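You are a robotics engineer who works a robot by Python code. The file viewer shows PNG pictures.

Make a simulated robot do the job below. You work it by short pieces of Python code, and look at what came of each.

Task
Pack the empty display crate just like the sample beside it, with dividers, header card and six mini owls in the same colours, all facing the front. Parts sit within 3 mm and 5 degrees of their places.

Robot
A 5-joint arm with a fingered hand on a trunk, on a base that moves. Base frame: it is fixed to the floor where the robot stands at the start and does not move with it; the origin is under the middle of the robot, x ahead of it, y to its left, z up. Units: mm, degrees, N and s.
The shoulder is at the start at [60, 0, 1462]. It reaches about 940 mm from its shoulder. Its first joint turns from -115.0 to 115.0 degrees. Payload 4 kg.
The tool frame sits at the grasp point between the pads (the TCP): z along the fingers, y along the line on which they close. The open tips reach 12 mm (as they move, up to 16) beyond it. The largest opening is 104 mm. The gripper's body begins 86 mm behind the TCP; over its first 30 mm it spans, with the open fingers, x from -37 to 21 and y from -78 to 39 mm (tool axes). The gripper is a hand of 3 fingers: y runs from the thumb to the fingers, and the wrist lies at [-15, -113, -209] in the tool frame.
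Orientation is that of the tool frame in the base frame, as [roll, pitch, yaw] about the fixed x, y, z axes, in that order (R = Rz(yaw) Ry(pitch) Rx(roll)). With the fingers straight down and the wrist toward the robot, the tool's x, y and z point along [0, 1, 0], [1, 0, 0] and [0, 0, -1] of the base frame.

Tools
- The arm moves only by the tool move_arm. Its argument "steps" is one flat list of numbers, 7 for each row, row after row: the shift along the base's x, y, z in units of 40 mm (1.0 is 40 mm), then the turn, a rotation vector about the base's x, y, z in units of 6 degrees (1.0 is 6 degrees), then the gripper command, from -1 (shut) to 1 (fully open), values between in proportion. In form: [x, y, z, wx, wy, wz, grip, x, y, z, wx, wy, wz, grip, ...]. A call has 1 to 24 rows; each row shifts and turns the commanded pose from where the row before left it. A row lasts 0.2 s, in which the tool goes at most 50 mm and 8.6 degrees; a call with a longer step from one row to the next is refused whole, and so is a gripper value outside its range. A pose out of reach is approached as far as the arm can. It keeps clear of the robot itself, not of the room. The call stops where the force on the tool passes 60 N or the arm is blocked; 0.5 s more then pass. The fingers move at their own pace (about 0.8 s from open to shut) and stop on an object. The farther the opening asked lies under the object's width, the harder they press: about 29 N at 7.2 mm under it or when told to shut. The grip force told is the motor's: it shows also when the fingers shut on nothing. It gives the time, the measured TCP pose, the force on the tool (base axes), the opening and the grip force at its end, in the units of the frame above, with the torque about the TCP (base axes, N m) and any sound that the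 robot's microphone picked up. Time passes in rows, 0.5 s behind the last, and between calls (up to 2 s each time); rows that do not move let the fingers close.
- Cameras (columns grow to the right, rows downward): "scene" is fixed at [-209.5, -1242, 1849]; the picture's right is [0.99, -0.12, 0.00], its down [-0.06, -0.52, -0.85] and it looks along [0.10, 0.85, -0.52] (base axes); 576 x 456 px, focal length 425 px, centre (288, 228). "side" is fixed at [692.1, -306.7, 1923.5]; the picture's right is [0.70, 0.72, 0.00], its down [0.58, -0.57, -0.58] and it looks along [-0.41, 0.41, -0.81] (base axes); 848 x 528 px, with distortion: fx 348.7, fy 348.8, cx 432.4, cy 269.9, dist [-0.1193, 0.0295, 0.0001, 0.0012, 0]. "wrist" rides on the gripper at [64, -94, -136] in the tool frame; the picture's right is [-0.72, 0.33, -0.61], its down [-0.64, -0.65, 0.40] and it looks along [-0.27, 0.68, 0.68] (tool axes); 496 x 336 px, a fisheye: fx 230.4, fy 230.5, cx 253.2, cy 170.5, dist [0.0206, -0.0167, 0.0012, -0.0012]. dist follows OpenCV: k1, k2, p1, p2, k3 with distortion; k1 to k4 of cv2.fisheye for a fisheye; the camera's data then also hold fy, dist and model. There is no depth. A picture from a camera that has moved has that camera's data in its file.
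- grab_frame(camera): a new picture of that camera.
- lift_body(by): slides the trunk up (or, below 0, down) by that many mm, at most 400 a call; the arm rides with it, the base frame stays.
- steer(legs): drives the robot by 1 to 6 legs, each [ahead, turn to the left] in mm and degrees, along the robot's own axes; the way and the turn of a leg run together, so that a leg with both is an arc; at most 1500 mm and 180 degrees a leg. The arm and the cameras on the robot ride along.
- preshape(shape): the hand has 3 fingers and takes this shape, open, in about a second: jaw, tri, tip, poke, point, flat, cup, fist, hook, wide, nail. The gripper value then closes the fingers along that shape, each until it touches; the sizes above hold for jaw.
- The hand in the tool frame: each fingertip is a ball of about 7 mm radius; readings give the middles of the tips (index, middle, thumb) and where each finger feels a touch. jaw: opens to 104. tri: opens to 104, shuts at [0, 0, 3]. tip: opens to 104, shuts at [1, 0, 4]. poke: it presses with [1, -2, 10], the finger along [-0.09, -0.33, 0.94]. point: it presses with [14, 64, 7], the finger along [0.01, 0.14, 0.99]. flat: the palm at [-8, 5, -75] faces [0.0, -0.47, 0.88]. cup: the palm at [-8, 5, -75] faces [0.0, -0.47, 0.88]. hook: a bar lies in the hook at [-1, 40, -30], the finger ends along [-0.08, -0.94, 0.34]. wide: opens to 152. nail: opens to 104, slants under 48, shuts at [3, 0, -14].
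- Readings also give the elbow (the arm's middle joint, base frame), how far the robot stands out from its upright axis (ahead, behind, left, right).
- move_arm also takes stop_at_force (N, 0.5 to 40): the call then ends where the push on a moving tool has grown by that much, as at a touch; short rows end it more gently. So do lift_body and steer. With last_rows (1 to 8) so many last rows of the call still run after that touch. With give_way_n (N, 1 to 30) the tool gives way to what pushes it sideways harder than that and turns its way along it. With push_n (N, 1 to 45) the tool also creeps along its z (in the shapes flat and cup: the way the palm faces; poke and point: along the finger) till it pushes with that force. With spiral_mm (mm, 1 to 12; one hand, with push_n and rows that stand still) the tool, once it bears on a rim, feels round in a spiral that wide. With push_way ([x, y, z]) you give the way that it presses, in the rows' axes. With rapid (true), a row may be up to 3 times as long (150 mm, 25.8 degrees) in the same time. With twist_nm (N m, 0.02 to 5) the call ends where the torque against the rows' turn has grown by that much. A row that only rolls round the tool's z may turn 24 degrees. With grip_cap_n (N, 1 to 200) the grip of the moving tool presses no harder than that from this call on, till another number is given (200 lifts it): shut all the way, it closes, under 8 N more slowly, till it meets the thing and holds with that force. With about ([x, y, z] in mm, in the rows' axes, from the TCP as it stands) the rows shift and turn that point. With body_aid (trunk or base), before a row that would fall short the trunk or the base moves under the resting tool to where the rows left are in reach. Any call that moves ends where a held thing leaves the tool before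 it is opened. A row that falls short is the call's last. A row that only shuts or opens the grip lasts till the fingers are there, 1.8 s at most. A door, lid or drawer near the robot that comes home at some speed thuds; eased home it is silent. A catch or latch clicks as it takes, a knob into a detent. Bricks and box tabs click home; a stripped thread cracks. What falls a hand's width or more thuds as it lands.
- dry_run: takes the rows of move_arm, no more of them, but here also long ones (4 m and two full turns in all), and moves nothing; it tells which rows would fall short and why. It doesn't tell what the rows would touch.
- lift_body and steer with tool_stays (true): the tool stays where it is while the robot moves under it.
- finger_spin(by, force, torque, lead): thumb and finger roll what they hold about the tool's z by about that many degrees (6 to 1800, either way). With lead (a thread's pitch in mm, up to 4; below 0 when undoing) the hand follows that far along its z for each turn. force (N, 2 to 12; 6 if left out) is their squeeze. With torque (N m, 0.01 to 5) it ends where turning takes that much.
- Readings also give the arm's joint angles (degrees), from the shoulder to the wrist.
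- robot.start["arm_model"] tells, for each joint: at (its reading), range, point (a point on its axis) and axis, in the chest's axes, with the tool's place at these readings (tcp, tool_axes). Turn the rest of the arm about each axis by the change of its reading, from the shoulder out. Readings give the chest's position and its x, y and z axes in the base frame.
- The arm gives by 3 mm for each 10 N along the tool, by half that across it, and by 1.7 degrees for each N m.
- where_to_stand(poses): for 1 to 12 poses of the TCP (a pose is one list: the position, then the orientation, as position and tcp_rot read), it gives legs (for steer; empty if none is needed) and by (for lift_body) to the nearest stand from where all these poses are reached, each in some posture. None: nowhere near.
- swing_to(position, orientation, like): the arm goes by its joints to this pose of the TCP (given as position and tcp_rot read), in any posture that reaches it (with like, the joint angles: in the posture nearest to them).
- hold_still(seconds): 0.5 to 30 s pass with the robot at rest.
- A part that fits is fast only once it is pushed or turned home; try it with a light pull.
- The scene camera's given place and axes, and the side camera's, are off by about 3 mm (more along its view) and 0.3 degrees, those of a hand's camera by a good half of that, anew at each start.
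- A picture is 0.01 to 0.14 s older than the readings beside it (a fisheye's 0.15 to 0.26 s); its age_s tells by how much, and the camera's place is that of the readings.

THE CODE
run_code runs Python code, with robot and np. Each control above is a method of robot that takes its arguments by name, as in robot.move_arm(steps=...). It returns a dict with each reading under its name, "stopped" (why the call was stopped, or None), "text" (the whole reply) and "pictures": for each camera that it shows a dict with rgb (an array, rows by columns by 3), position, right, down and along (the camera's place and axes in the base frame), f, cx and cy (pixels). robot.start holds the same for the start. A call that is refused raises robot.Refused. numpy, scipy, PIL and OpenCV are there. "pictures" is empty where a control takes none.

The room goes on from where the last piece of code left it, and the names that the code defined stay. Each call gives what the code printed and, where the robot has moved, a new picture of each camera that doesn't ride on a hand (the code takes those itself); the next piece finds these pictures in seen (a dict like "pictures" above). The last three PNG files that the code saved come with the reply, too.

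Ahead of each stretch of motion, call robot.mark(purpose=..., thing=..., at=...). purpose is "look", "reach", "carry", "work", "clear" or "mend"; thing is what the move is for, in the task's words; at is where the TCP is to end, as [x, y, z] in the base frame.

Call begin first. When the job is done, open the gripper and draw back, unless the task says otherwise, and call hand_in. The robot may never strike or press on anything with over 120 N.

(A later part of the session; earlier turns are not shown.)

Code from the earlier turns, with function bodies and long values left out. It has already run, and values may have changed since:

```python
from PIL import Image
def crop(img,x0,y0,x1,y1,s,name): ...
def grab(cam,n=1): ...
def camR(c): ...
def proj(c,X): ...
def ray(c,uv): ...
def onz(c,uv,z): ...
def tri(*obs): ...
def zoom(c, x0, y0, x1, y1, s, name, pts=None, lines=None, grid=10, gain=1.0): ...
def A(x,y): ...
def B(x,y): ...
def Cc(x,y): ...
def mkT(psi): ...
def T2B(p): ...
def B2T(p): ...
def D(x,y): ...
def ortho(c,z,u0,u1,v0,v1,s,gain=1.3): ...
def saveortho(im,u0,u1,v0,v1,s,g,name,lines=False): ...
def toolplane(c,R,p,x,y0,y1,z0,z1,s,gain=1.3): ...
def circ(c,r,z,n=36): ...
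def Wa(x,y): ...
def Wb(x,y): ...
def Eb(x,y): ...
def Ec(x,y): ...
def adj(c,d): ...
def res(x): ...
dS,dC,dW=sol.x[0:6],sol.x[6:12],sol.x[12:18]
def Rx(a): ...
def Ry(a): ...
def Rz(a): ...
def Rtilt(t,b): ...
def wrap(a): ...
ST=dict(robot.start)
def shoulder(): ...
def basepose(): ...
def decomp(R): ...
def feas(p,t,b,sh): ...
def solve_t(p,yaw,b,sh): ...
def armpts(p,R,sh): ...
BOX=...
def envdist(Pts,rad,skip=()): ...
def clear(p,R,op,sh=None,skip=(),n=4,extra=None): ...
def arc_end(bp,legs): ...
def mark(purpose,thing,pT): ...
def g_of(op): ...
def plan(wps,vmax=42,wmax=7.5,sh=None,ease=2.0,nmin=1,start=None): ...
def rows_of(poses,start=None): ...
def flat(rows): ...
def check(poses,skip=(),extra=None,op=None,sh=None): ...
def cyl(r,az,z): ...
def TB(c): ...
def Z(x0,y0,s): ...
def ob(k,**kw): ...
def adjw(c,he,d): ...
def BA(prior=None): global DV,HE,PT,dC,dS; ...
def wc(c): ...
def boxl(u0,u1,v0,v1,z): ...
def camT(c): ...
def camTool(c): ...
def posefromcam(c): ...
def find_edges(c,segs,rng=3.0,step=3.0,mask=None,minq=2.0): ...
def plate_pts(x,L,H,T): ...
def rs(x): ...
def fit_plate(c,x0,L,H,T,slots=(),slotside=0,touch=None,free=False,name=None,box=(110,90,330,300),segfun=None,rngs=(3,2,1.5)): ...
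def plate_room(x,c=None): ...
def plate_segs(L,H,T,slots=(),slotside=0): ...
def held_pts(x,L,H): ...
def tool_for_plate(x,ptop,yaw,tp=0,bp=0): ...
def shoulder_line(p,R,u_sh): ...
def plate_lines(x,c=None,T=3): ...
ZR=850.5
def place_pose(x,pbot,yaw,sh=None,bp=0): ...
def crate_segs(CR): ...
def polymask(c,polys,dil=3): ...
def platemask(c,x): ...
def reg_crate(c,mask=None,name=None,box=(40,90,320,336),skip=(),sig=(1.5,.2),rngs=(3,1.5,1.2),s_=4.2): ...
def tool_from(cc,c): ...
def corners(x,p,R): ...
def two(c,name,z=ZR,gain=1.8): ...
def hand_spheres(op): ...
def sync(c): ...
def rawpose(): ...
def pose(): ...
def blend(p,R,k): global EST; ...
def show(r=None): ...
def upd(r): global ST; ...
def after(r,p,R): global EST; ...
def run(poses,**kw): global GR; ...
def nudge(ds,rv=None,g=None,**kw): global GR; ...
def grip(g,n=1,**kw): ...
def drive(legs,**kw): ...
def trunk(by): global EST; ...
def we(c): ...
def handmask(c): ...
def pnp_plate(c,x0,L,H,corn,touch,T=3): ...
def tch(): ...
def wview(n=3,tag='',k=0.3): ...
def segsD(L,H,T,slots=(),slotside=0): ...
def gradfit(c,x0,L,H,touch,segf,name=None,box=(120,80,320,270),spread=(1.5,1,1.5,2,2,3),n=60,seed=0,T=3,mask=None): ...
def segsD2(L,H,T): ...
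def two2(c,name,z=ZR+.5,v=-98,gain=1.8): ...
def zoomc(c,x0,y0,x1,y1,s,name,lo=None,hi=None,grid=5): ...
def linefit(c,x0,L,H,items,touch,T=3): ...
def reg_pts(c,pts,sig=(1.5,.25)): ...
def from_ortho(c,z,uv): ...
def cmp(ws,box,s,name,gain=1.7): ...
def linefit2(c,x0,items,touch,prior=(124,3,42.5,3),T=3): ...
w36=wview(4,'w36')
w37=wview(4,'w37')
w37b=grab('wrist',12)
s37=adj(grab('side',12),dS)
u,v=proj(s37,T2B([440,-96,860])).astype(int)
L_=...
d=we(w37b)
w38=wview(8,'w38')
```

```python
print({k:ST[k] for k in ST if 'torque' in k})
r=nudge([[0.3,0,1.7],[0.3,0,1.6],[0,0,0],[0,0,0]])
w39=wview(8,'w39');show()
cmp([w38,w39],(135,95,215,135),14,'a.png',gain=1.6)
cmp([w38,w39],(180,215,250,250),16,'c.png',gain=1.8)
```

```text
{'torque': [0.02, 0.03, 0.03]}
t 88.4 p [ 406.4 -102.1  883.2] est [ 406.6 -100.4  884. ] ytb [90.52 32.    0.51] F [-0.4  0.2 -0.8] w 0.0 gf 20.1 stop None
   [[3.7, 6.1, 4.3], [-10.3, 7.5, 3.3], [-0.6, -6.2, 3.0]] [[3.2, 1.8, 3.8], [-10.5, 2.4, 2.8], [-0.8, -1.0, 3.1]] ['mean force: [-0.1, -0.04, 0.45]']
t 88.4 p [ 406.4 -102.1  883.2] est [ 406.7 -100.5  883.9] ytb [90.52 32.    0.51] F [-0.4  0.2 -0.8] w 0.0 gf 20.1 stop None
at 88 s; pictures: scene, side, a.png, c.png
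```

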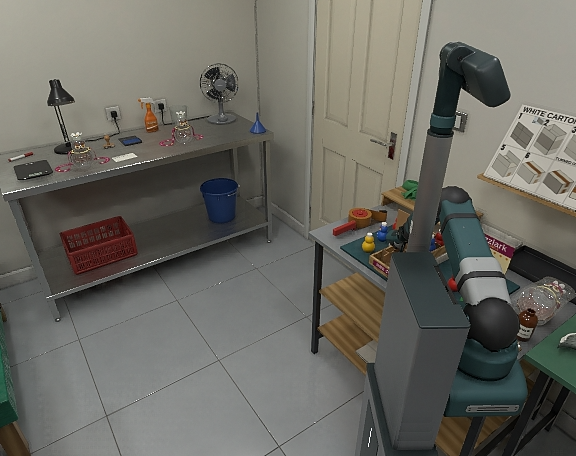

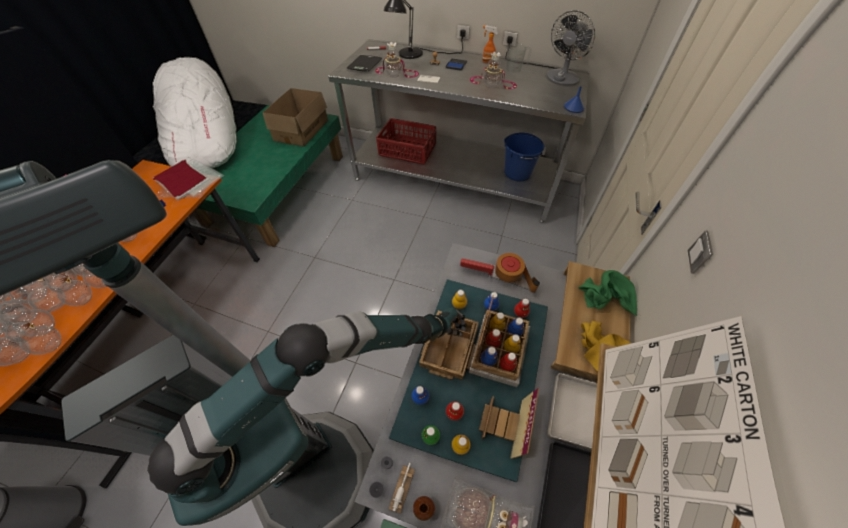

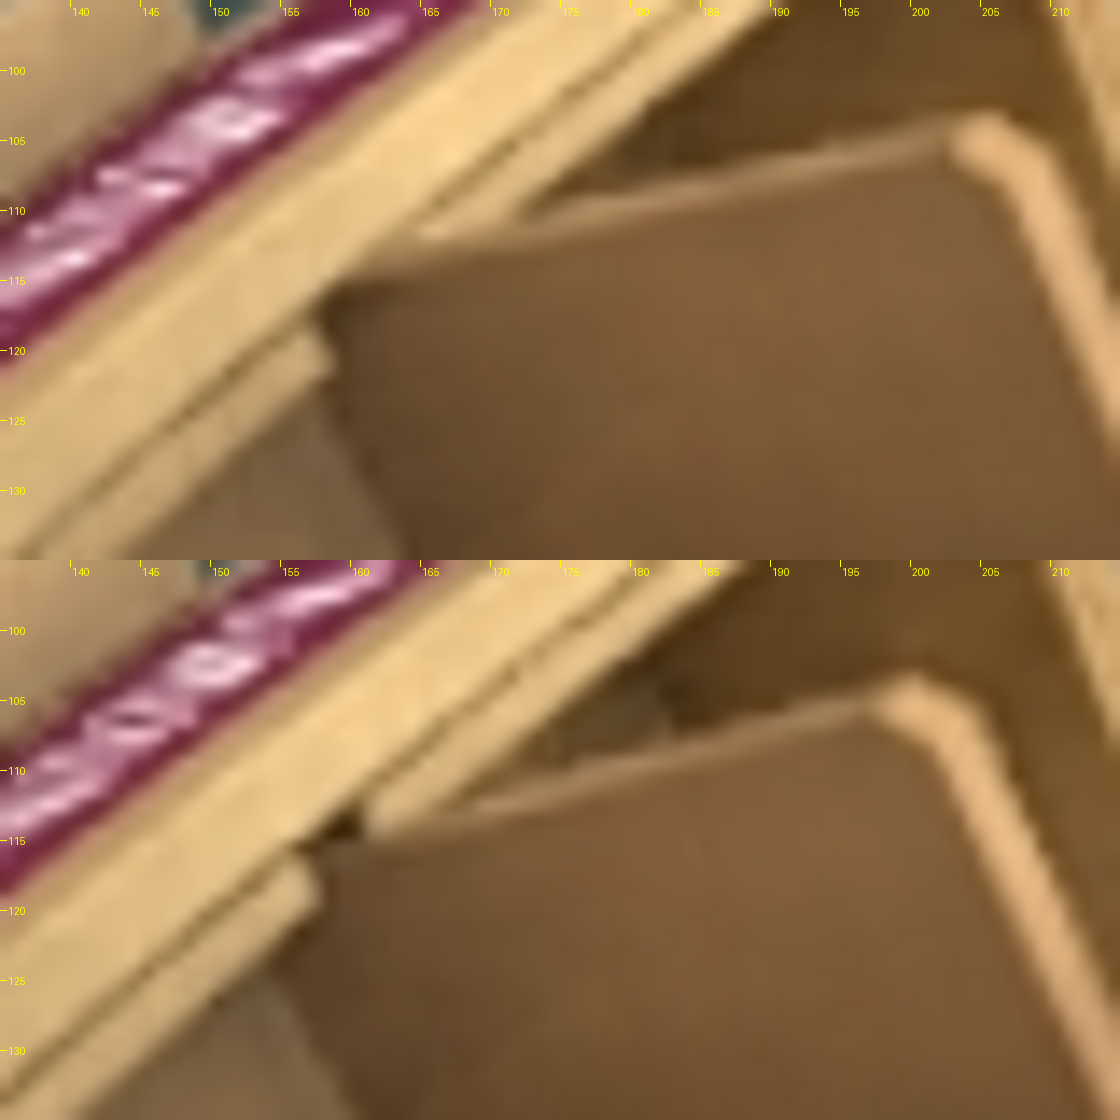

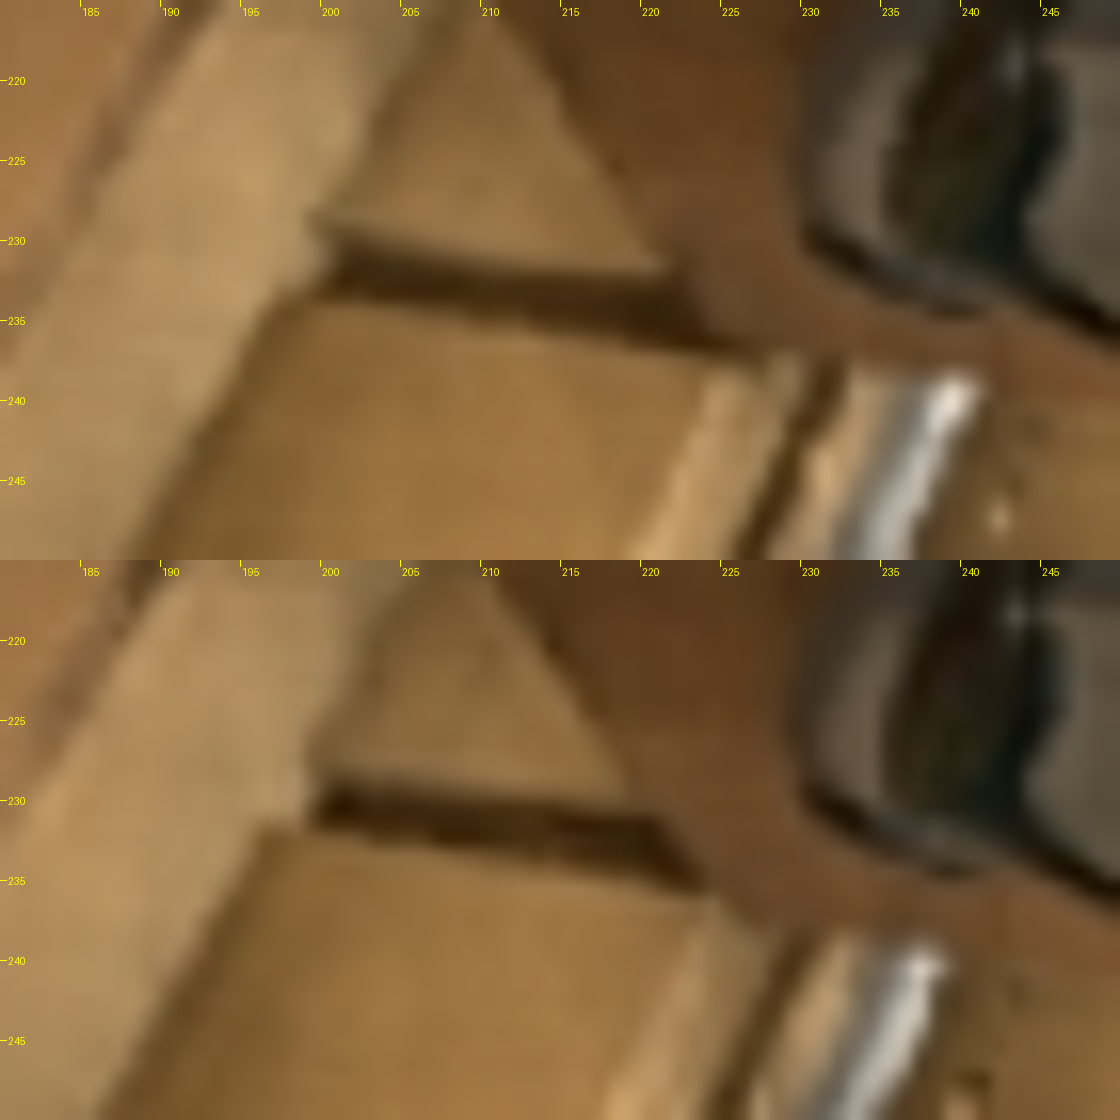

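```python
r=nudge([[-0.7,0.7,-1.0],[0,0.1,-2.5],[0.2,0,-3],[0,0,0],[0,0,0]],stop_at_force=3)
w40=wview(8,'w40');show()
cmp([w39,w40],(135,95,215,135),14,'a.png',gain=1.6)
cmp([w39,w40],(180,215,250,250),16,'c.png',gain=1.8)
```

```text
t 89.7 p [ 405.2 -100.8  876.1] est [ 405.9 -100.   877. ] ytb [90.52 32.    0.51] F [-0.   0.4  1. ] w 0.0 gf 20.1 stop None
   [[3.7, 6.1, 4.3], [-12.1, 6.7, 3.6], [-0.6, -6.2, 3.0]] [[2.7, 1.7, 4.5], [-12.1, 2.4, 2.8], [-1.0, -0.8, 3.0]] ['mean force: [0.06, 0.26, 0.1]']
t 89.7 p [ 405.2 -100.8  876.1] est [406.  -99.9 876.8] ytb [90.52 32.    0.51] F [-0.   0.4  1. ] w 0.0 gf 20.1 stop None
at 90 s; pictures: scene, side, a.png, c.png
```

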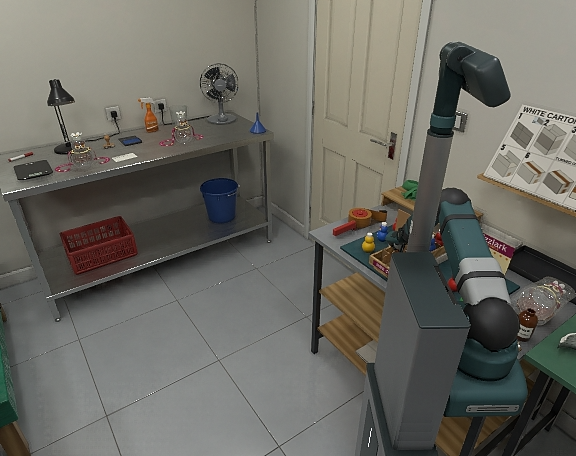

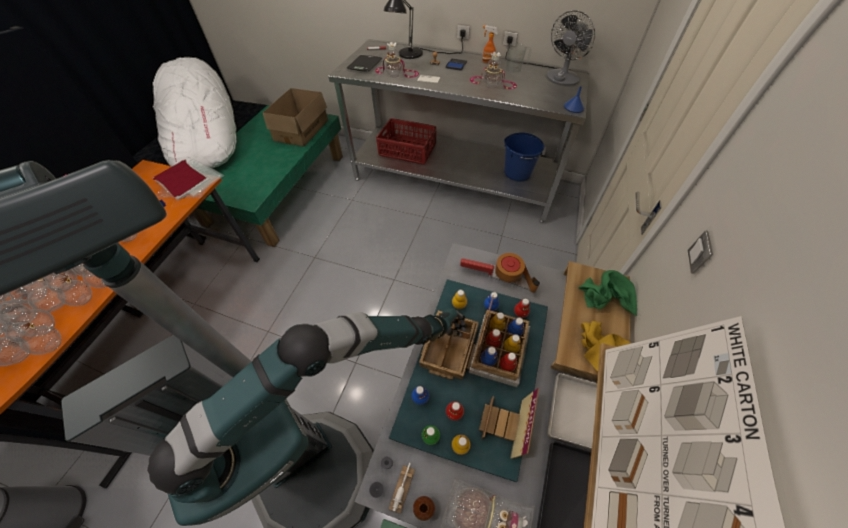

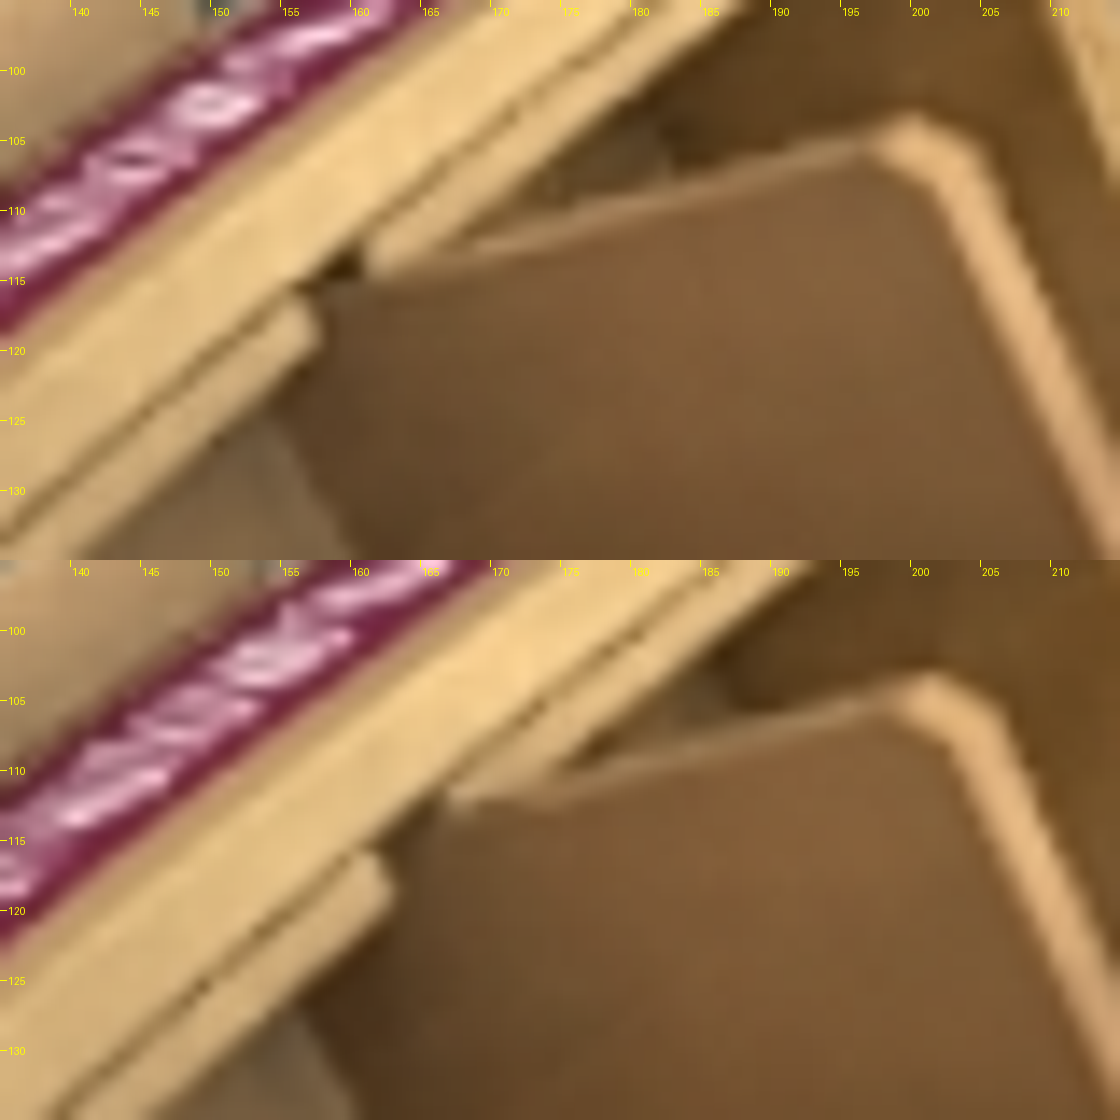

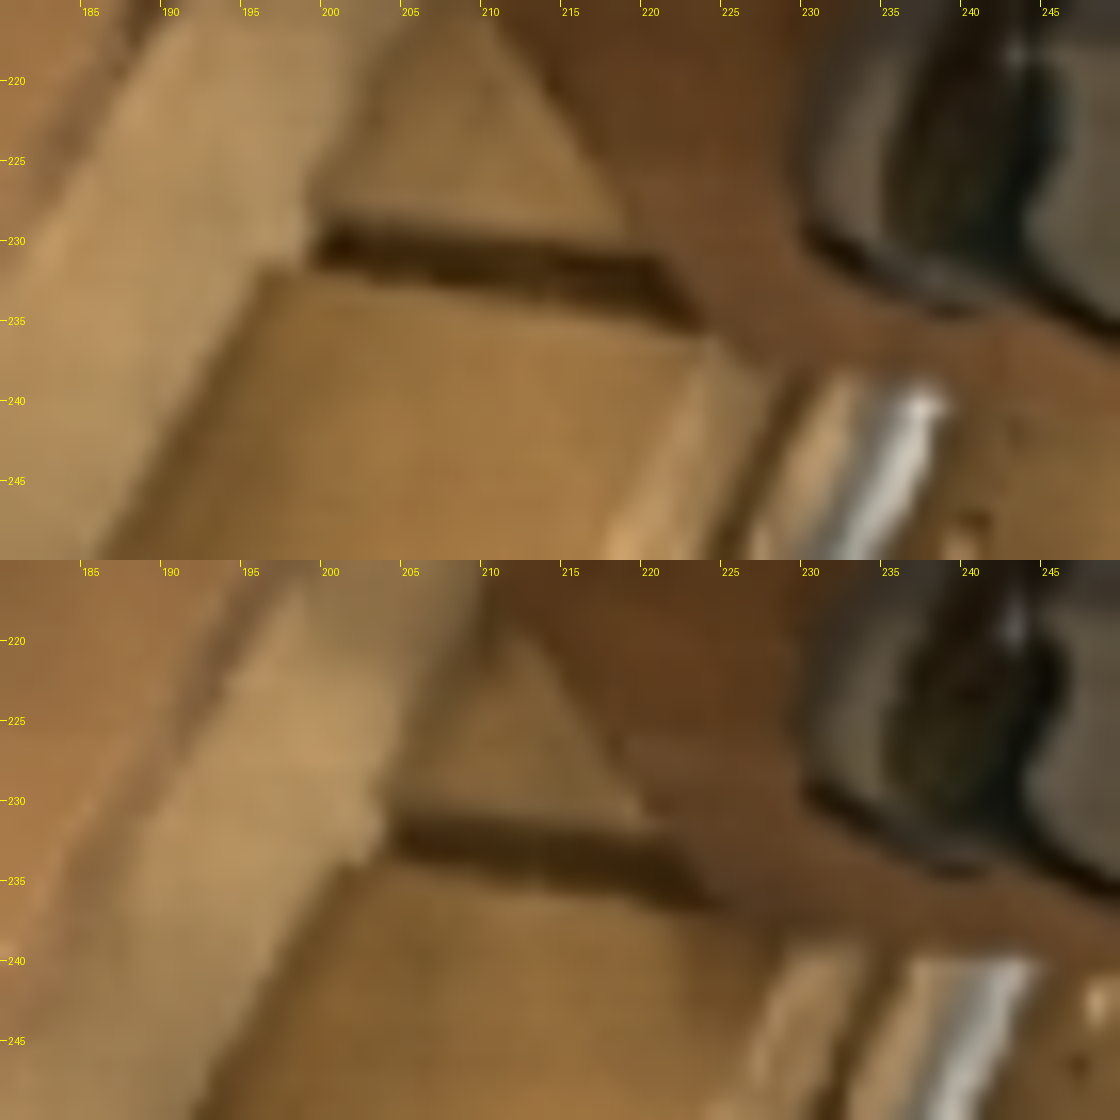

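```python
mark('carry','short divider',[408.5,-99.7,849])
ds=[[0.6,0.1,-3],[0.6,0.1,-4],[0.5,0,-4],[0.4,0,-4],[0.2,0,-4],[0.1,0,-4],[0,0,-3],[0,0,-3],[0,0,-2]]
rv=[(-0.5,0),(-0.5,0),(-0.4,0),(-0.3,0),(-0.2,0)]+[(0,0)]*4
r=nudge(ds,rv=rv,stop_at_force=6)
w41=wview(6,'w41');show()
Image.fromarray(np.clip(w41['f32']*1.6,0,255).astype(np.uint8)).crop((60,40,340,330)).resize((1120,1160),Image.BICUBIC).save('a.png')
```

```text
t 92.3 p [409.1 -98.8 849.5] est [409.1 -98.8 849.5] ytb [88.76 30.6   0.77] F [-0.7 -1.6  1.8] w 0.0 gf 20.0 stop stopped in row 9: the force on the tool changed by as much as was asked; the commanded pose now lies on the row's line, as far along as the tool got
   [[3.7, 6.1, 4.3], [-11.4, 7.6, 2.4], [-0.6, -6.2, 3.0]] [[3.3, 1.7, 2.4], [-11.2, 2.0, 2.1], [-1.1, -1.1, 3.2]] ["stopped in row 9: the force on the tool changed by as much as was asked; the commanded pose now lies on the row's line, as far along as the tool got"]
t 92.3 p [409.1 -98.8 849.5] est [409. -99. 850.] ytb [88.76 30.6   0.77] F [-0.7 -1.6  1.8] w 0.0 gf 20.0 stop stopped in row 9: the force on the tool changed by as much as was asked; the commanded pose now lies on the row's line, as far along as the tool got
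at 92 s; pictures: scene, side, a.png
```

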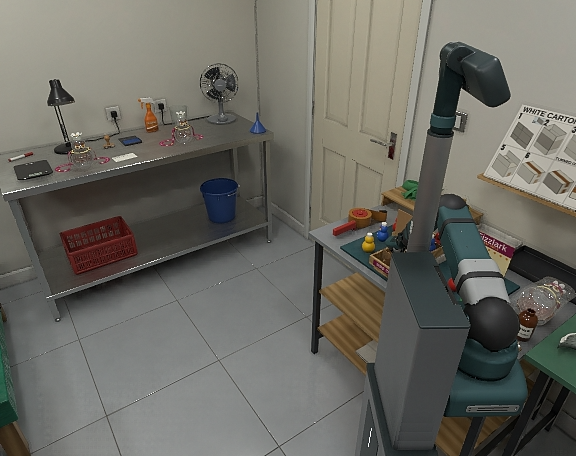

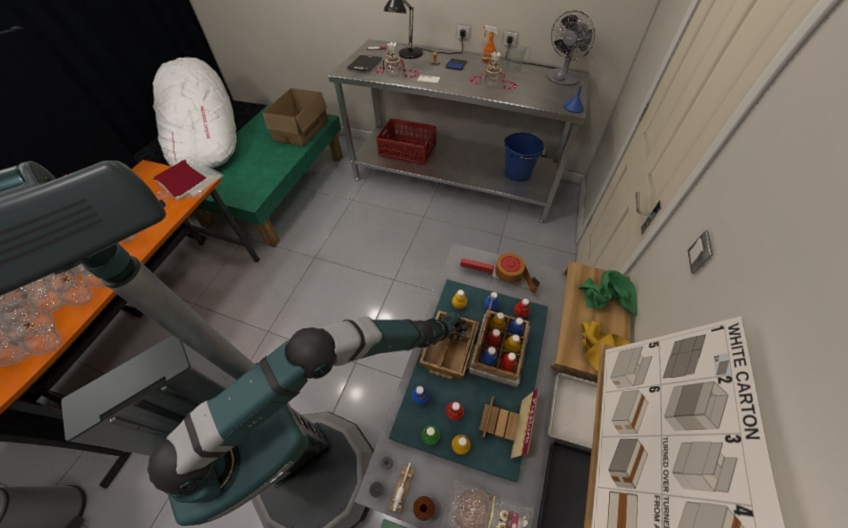

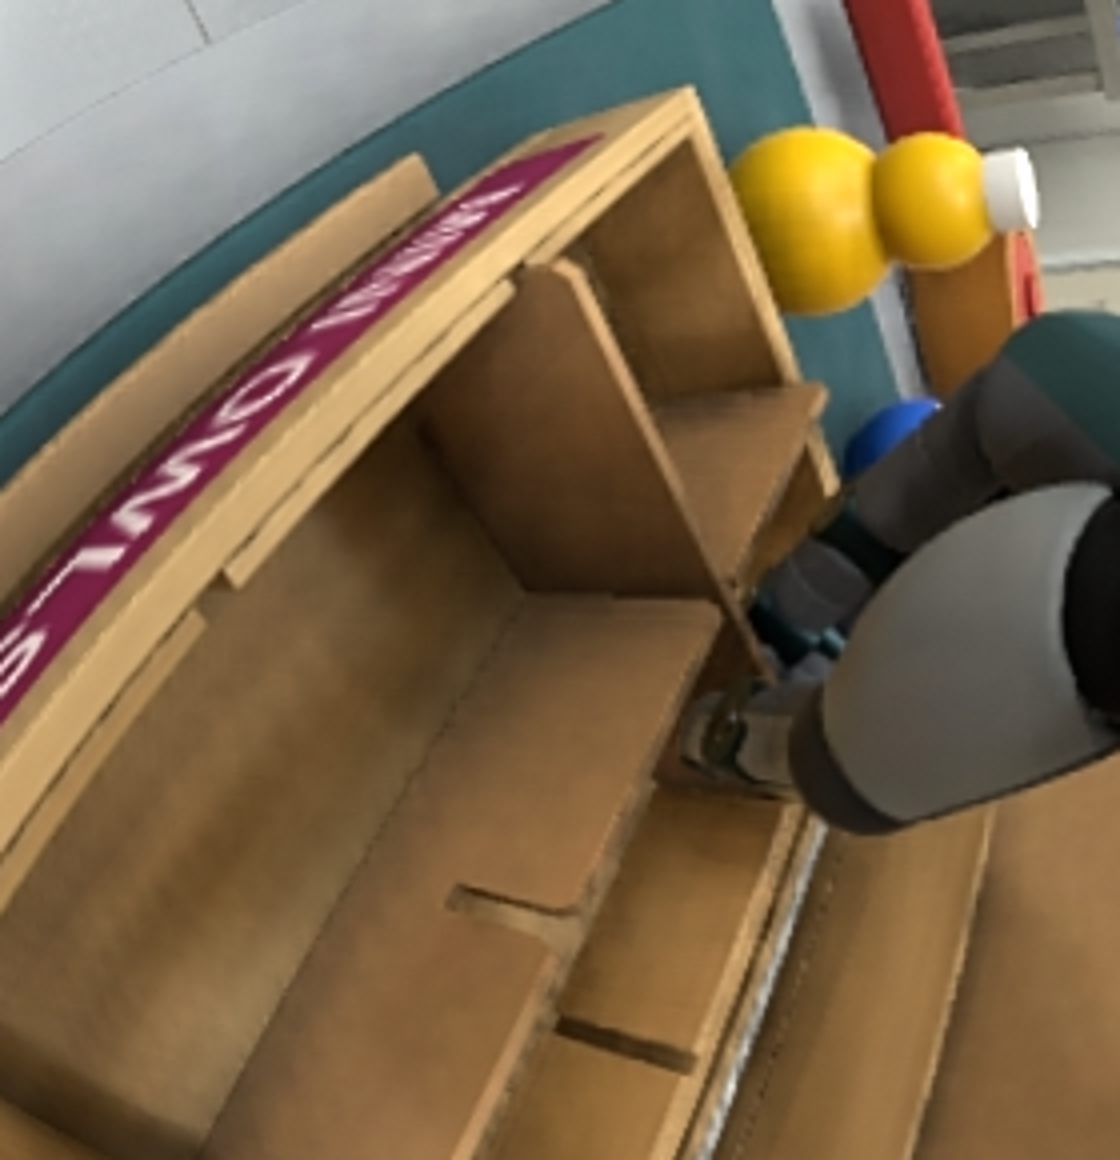

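```python
BOX['s2in']=(318,445,-97.8,-94.8,810.,859.5)
sh=shoulder();print(sh,basepose(),ST['joint angles'] if 'joint angles' in ST else [k for k in ST])
for v in(-350,-354,-295):
  for b in (0,):
    p=np.array([560.5,v,848.]);t=solve_t(p,0,b,sh);R=feas(p,t,b,sh)[0]
    print(v,b,round(t,1),round(armpts(p,R,sh)[2]),clear(p,R,11,sh,skip=('s1',),n=5))
# placement
for t in(-24,-27,-30):
    R=Rz(-90)@Rtilt(t,0)
    for u in (351,):
        p=np.array([u,-157,849.]);vs=shoulder_line(p,R,-55);s2_=np.array([-55,vs,1190])
        print(t,u,round(vs),round(armpts(p,R,s2_)[2]),clear(p,R,11,s2_,n=6))
s41=adj(grab('side',8),dS)
a=(520,690,-430,-220,5)
saveortho(ortho(s41,855.5,*a,gain=1.3),*a,10,'a.png')
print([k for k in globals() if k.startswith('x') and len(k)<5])
```

```text
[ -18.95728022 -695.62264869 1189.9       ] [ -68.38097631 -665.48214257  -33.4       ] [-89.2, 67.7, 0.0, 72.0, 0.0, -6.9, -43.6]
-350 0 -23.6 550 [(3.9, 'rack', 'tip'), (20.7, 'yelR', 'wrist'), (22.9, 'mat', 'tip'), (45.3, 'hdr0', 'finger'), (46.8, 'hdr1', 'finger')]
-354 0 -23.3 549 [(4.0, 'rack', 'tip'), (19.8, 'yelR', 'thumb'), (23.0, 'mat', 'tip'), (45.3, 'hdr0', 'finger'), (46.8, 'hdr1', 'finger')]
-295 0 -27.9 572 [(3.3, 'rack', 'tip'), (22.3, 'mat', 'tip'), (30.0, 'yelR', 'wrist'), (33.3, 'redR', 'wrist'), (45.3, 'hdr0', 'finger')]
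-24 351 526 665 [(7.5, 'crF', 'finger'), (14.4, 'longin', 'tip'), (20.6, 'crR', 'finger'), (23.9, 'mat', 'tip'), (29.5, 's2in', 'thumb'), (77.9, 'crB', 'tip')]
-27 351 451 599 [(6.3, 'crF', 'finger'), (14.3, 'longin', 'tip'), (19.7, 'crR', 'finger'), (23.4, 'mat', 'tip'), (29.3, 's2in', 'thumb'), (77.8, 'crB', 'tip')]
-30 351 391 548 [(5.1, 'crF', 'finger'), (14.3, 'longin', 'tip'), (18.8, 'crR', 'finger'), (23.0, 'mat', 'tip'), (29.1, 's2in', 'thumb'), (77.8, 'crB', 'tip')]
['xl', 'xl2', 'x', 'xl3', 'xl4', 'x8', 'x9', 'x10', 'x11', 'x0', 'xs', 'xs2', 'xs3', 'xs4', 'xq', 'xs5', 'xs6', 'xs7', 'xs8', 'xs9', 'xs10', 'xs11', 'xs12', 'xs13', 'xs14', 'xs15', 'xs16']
at 92 s; pictures: a.png
```

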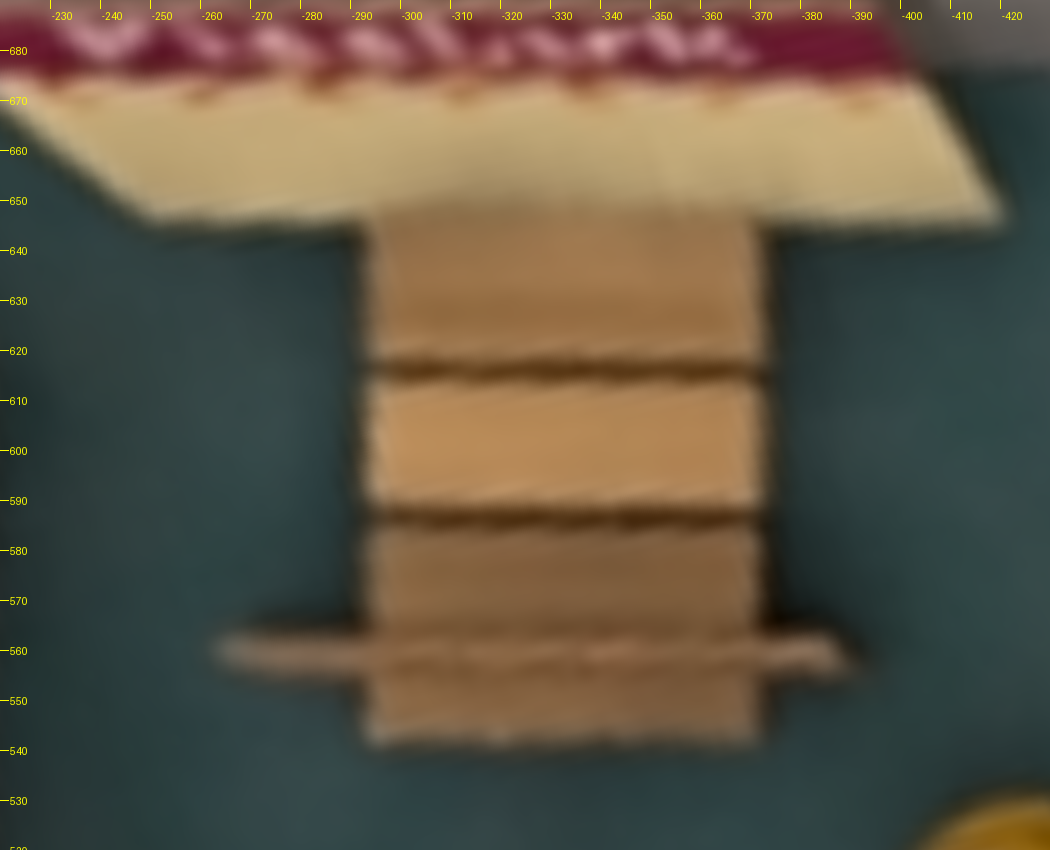

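```python
sh=shoulder();p,R=pose();_,t0,b0=decomp(R)
pg=np.array([560.3,-348.5,849.]);tg=solve_t(pg,0,0,sh);print(tg)
g1=g_of(16)
mark('clear','short divider',p+[0,0,40])
r=grip(g1,1)
wps=[(p[0]-4,p[1],p[2]+28,t0-1,0,g1),(p[0]-4,p[1]-25,p[2]+75,t0-9,0,g1),(440,-230,952,5,0,g1),(520,-320,945,tg+5,0,g1),(556,-346,905,tg,0,g1),(560.3,-348.5,880,tg,0,g1)]
P=plan(wps);check(P,skip=('s2in',),op=16);check(P[3:],op=16)
```

```text
-23.768464828771318
t 93.5 p [407.9 -99.9 849.8] est [408.7 -99.3 849.9] ytb [88.76 30.5   0.78] F [-0.4  0.1  0.8] w 16.2 gf 0.1 stop None
   [[5.2, 15.4, 4.3], [-10.9, 15.1, 3.9], [-0.4, -16.0, 2.9]] None ['mean force: [0.24, 0.2, 1.18]']
18 rows; clearance [(7.1, 'longin', 'finger', 0), (8.5, 'shdr', 'finger', 7), (14.3, 's1', 'tip', 17), (19.2, 'crB', 'tip', 0), (29.9, 'crL', 'finger', 0), (35.9, 'rack', 'tip', 17)] wrist dist 603
15 rows; clearance [(8.5, 'shdr', 'finger', 4), (14.3, 's1', 'tip', 14), (35.9, 'rack', 'tip', 14), (38.4, 'yelR', 'thumb', 14), (40.8, 'redR', 'ttip', 10), (41.2, 'sowls', 'finger', 4)] wrist dist 580
at 94 s; pictures: scene, side
```

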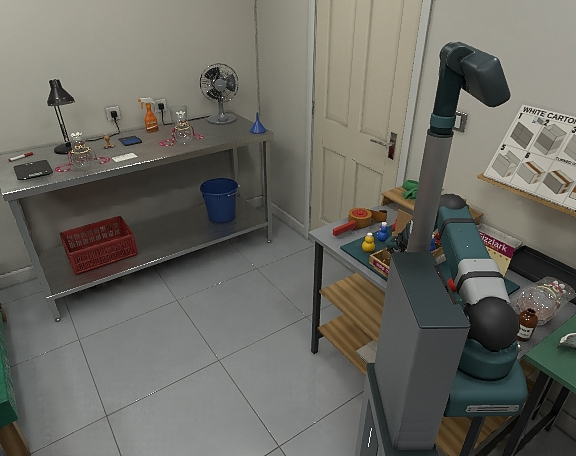

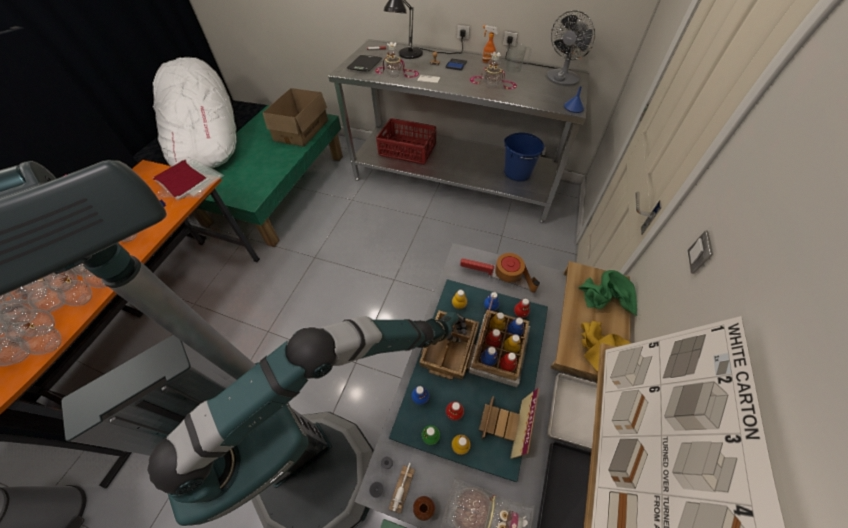

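```python
p,R=pose();_,t0,b0=decomp(R)
wps=[(p[0]-4,p[1],p[2]+28,t0-1,0,g1),(p[0]-12,p[1]-25,p[2]+75,t0-8,0,g1),(420,-235,952,6,0,g1),(515,-325,945,tg+5,0,g1),(556,-346,905,tg,0,g1),(560.3,-348.5,880,tg,0,g1)]
P=plan(wps);check(P,skip=('s2in',),op=16);check(P[3:],op=16)
mark('reach','short divider',pg)
r=run(P)
w42=wview(6,'w42');show()
Image.fromarray(np.clip(w42['f32']*1.4,0,255).astype(np.uint8)).resize((1488,1008),Image.BICUBIC).save('a.png')
a=(535,600,-400,-245,7)
saveortho(ortho(we(w42),855.5,*a,gain=1.5),*a,5,'b.png')
```

```text
18 rows; clearance [(7.4, 'longin', 'finger', 0), (14.3, 's1', 'tip', 17), (19.0, 'crB', 'tip', 0), (24.6, 'shdr', 'finger', 6), (30.0, 'crL', 'finger', 0), (35.1, 'redR', 'ttip', 13)] wrist dist 603
15 rows; clearance [(14.3, 's1', 'tip', 14), (24.6, 'shdr', 'finger', 3), (35.1, 'redR', 'ttip', 10), (35.9, 'rack', 'tip', 14), (38.4, 'yelR', 'thumb', 14), (45.7, 'hdr1', 'finger', 14)] wrist dist 569
t 98.2 p [ 560.1 -349.4  878.4] est [ 560.2 -348.7  879.6] ytb [ -0.26 -23.7   -0.09] F [-0.5  0.1  0. ] w 16.5 gf 0.1 stop None
   [[6.3, 14.8, 3.7], [-10.9, 15.1, 3.9], [-0.4, -16.0, 2.9]] None []
t 98.2 p [ 560.1 -349.4  878.4] est [ 559.8 -349.2  879.4] ytb [ -0.26 -23.7   -0.09] F [-0.5  0.1  0. ] w 16.5 gf 0.1 stop None
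at 98 s; pictures: scene, side, a.png, b.png
```

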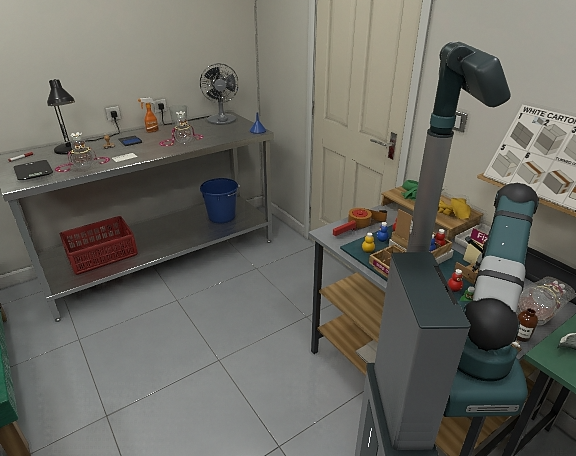

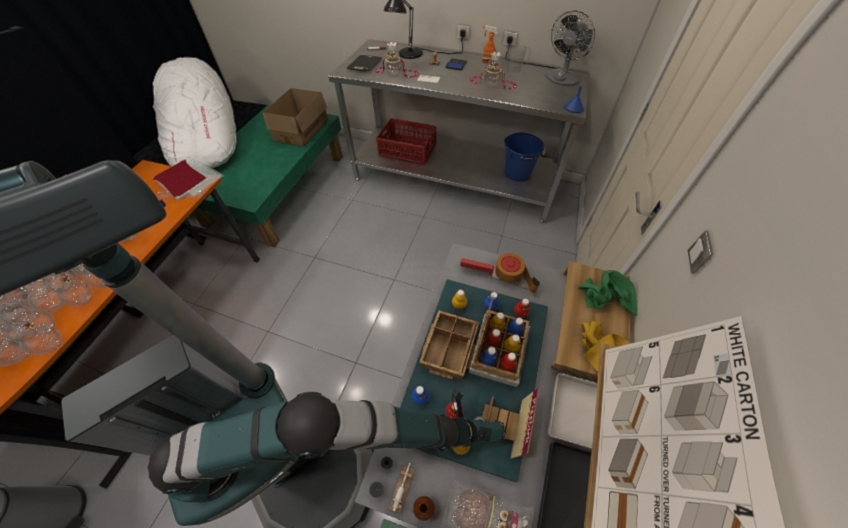

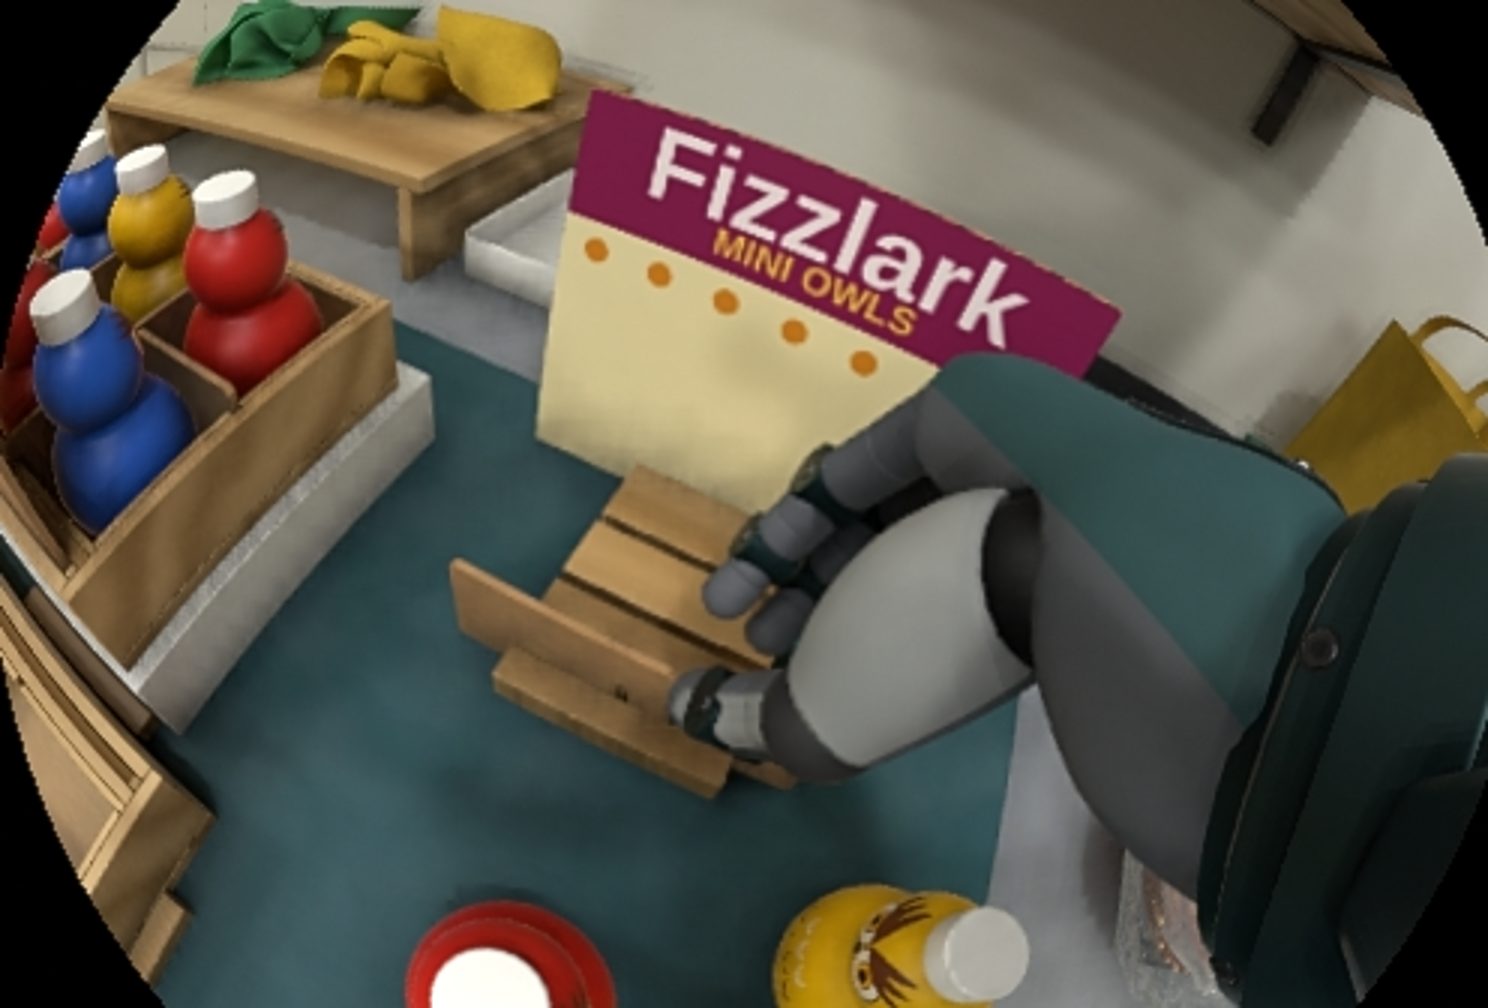

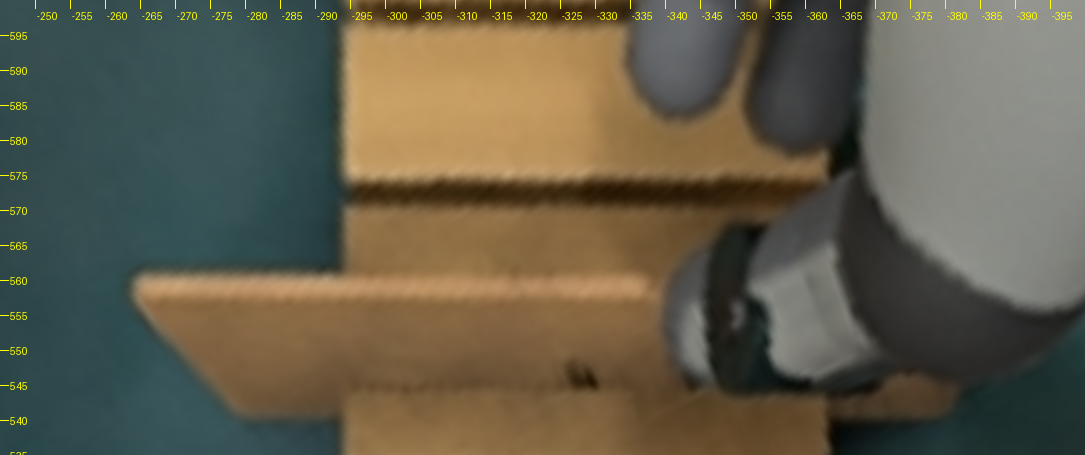

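```python
pg=np.array([559.0,-348.5,849.]);tg=solve_t(pg,0,0,shoulder())
mark('reach','short divider',pg)
P=plan([(*pg,tg,0,g_of(13))],vmax=12,ease=1.5)
P=P+[(P[-1][0],P[-1][1],g_of(13))]
r=run(P,stop_at_force=4)
w43=wview(6,'w43')
r=grip(-1,1,grip_cap_n=24)
w44=wview(8,'w44');show()
cmp([w43,w44],(130,170,290,280),6,'a.png',gain=1.4)
```

```text
t 100.1 p [ 561.4 -348.3  849. ] est [ 559.6 -348.4  849. ] ytb [ -0.22 -23.7   -0.18] F [-0.9  0.6 -0.1] w 14.9 gf 0.1 stop None
   [[5.4, 13.7, 3.4], [-10.9, 13.6, 4.0], [0.8, -14.4, 3.8]] None []
t 101.2 p [ 561.6 -348.3  848.9] est [ 560.3 -348.6  849.1] ytb [ -0.26 -23.7   -0.09] F [ 0.6  0.1 -1.2] w 1.2 gf 23.6 stop None
   [[6.0, 4.8, 2.6], [-10.3, 4.6, 3.1], [-0.5, -7.6, 2.9]] [[5.4, 0.0, 3.2], [-11.1, 0.0, 4.0], [-0.3, -3.5, 2.0]] ['mean force: [0.14, -0.21, 0.51]']
t 101.2 p [ 561.6 -348.3  848.9] est [ 560.4 -348.8  849.2] ytb [ -0.26 -23.7   -0.09] F [ 0.6  0.1 -1.2] w 1.2 gf 23.6 stop None
at 101 s; pictures: scene, side, a.png
```

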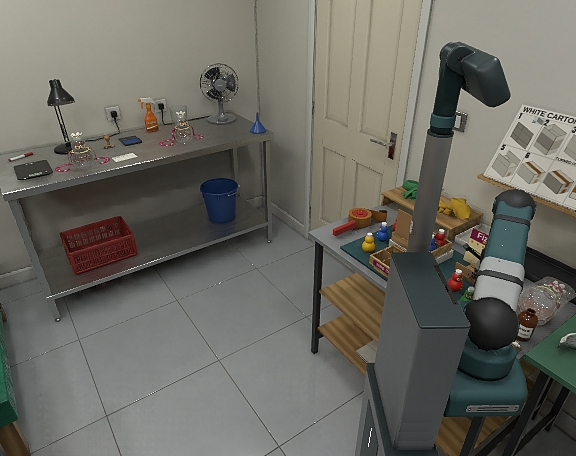

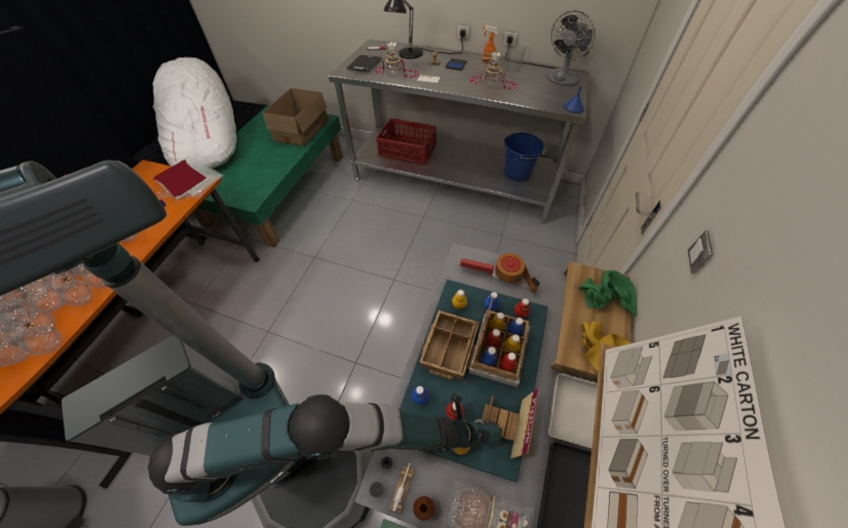

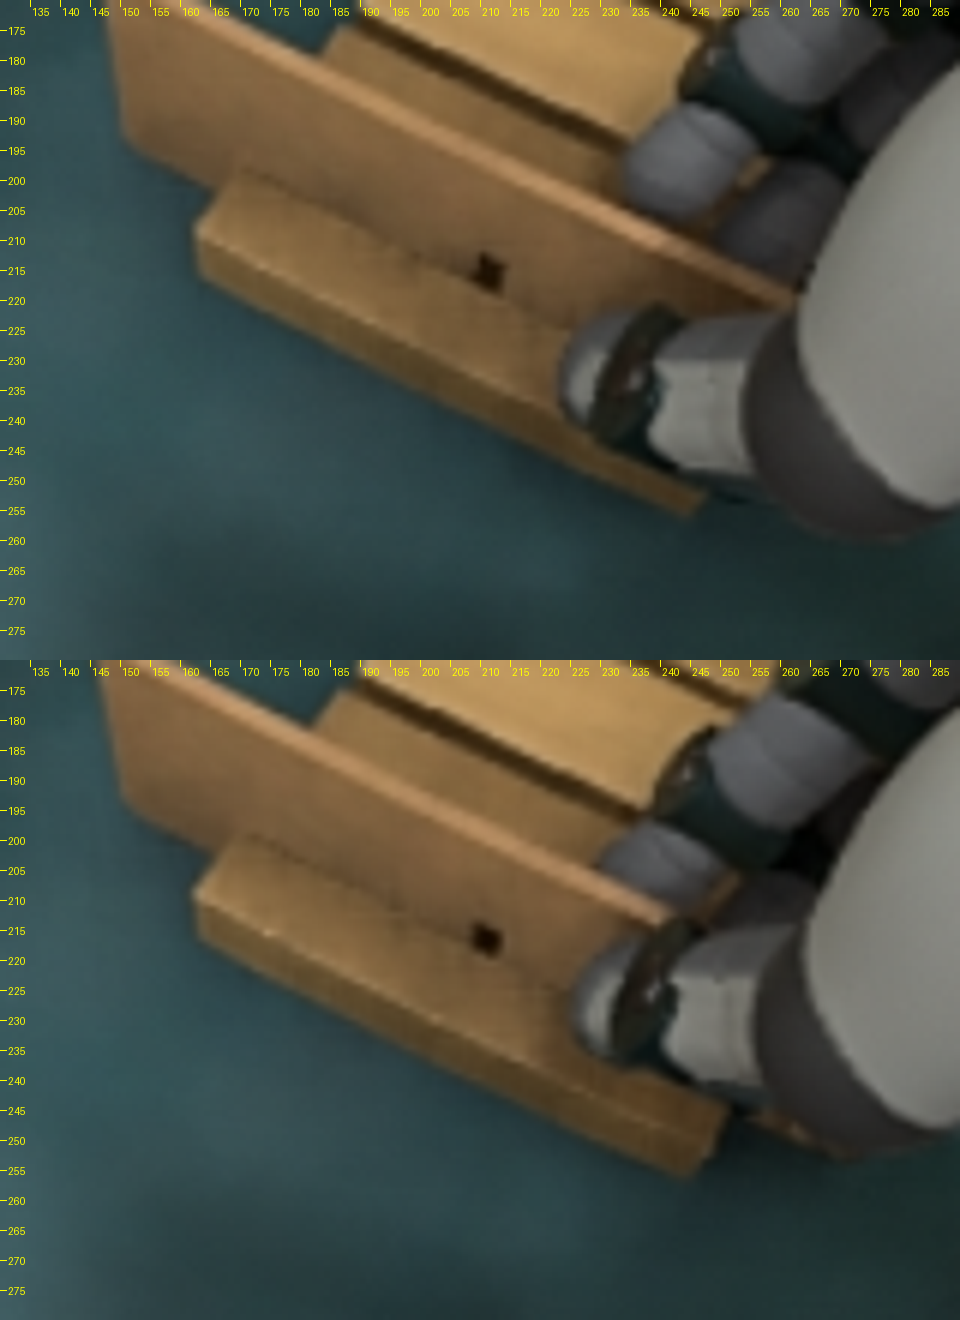

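```python
print([ (k,ST[k]) for k in ST if 'stand' in k or 'trunk' in k or 'joint' in k])
s44=adj(grab('side',3),dS)
a=(-1100,800,-1100,1100,0.5)
i1=ortho(s44,0,*a,gain=1.2);saveortho(i1,*a,100,'a.png')
for uv in [(145,160),(222,175),(100,297),(0,410)]:
    print(uv,[B2T(onz(s44,uv,z)).round() for z in (700,800)])
```

```text
[('joint angles', [-61.9, 61.1, 0.0, 88.3, 0.0, -12.3, 36.5]), ('trunk travel left (down, up)', [-703.0, 287.0]), ('stands out', [414.0, 286.0, 632.0, 326.0]), ("joints allow a turn about the tool's z of", [0.0, 0.0])]
(145, 160) [array([-1751.,   470.,   700.]), array([-1569.,   383.,   800.])]
(222, 175) [array([-1133.,   486.,   700.]), array([-1002.,   398.,   800.])]
(100, 297) [array([-1168.,  -374.,   700.]), array([-1034.,  -392.,   800.])]
(0, 410) [array([-1119.,  -868.,   700.]), array([-989., -845.,  800.])]
at 101 s; pictures: a.png
```

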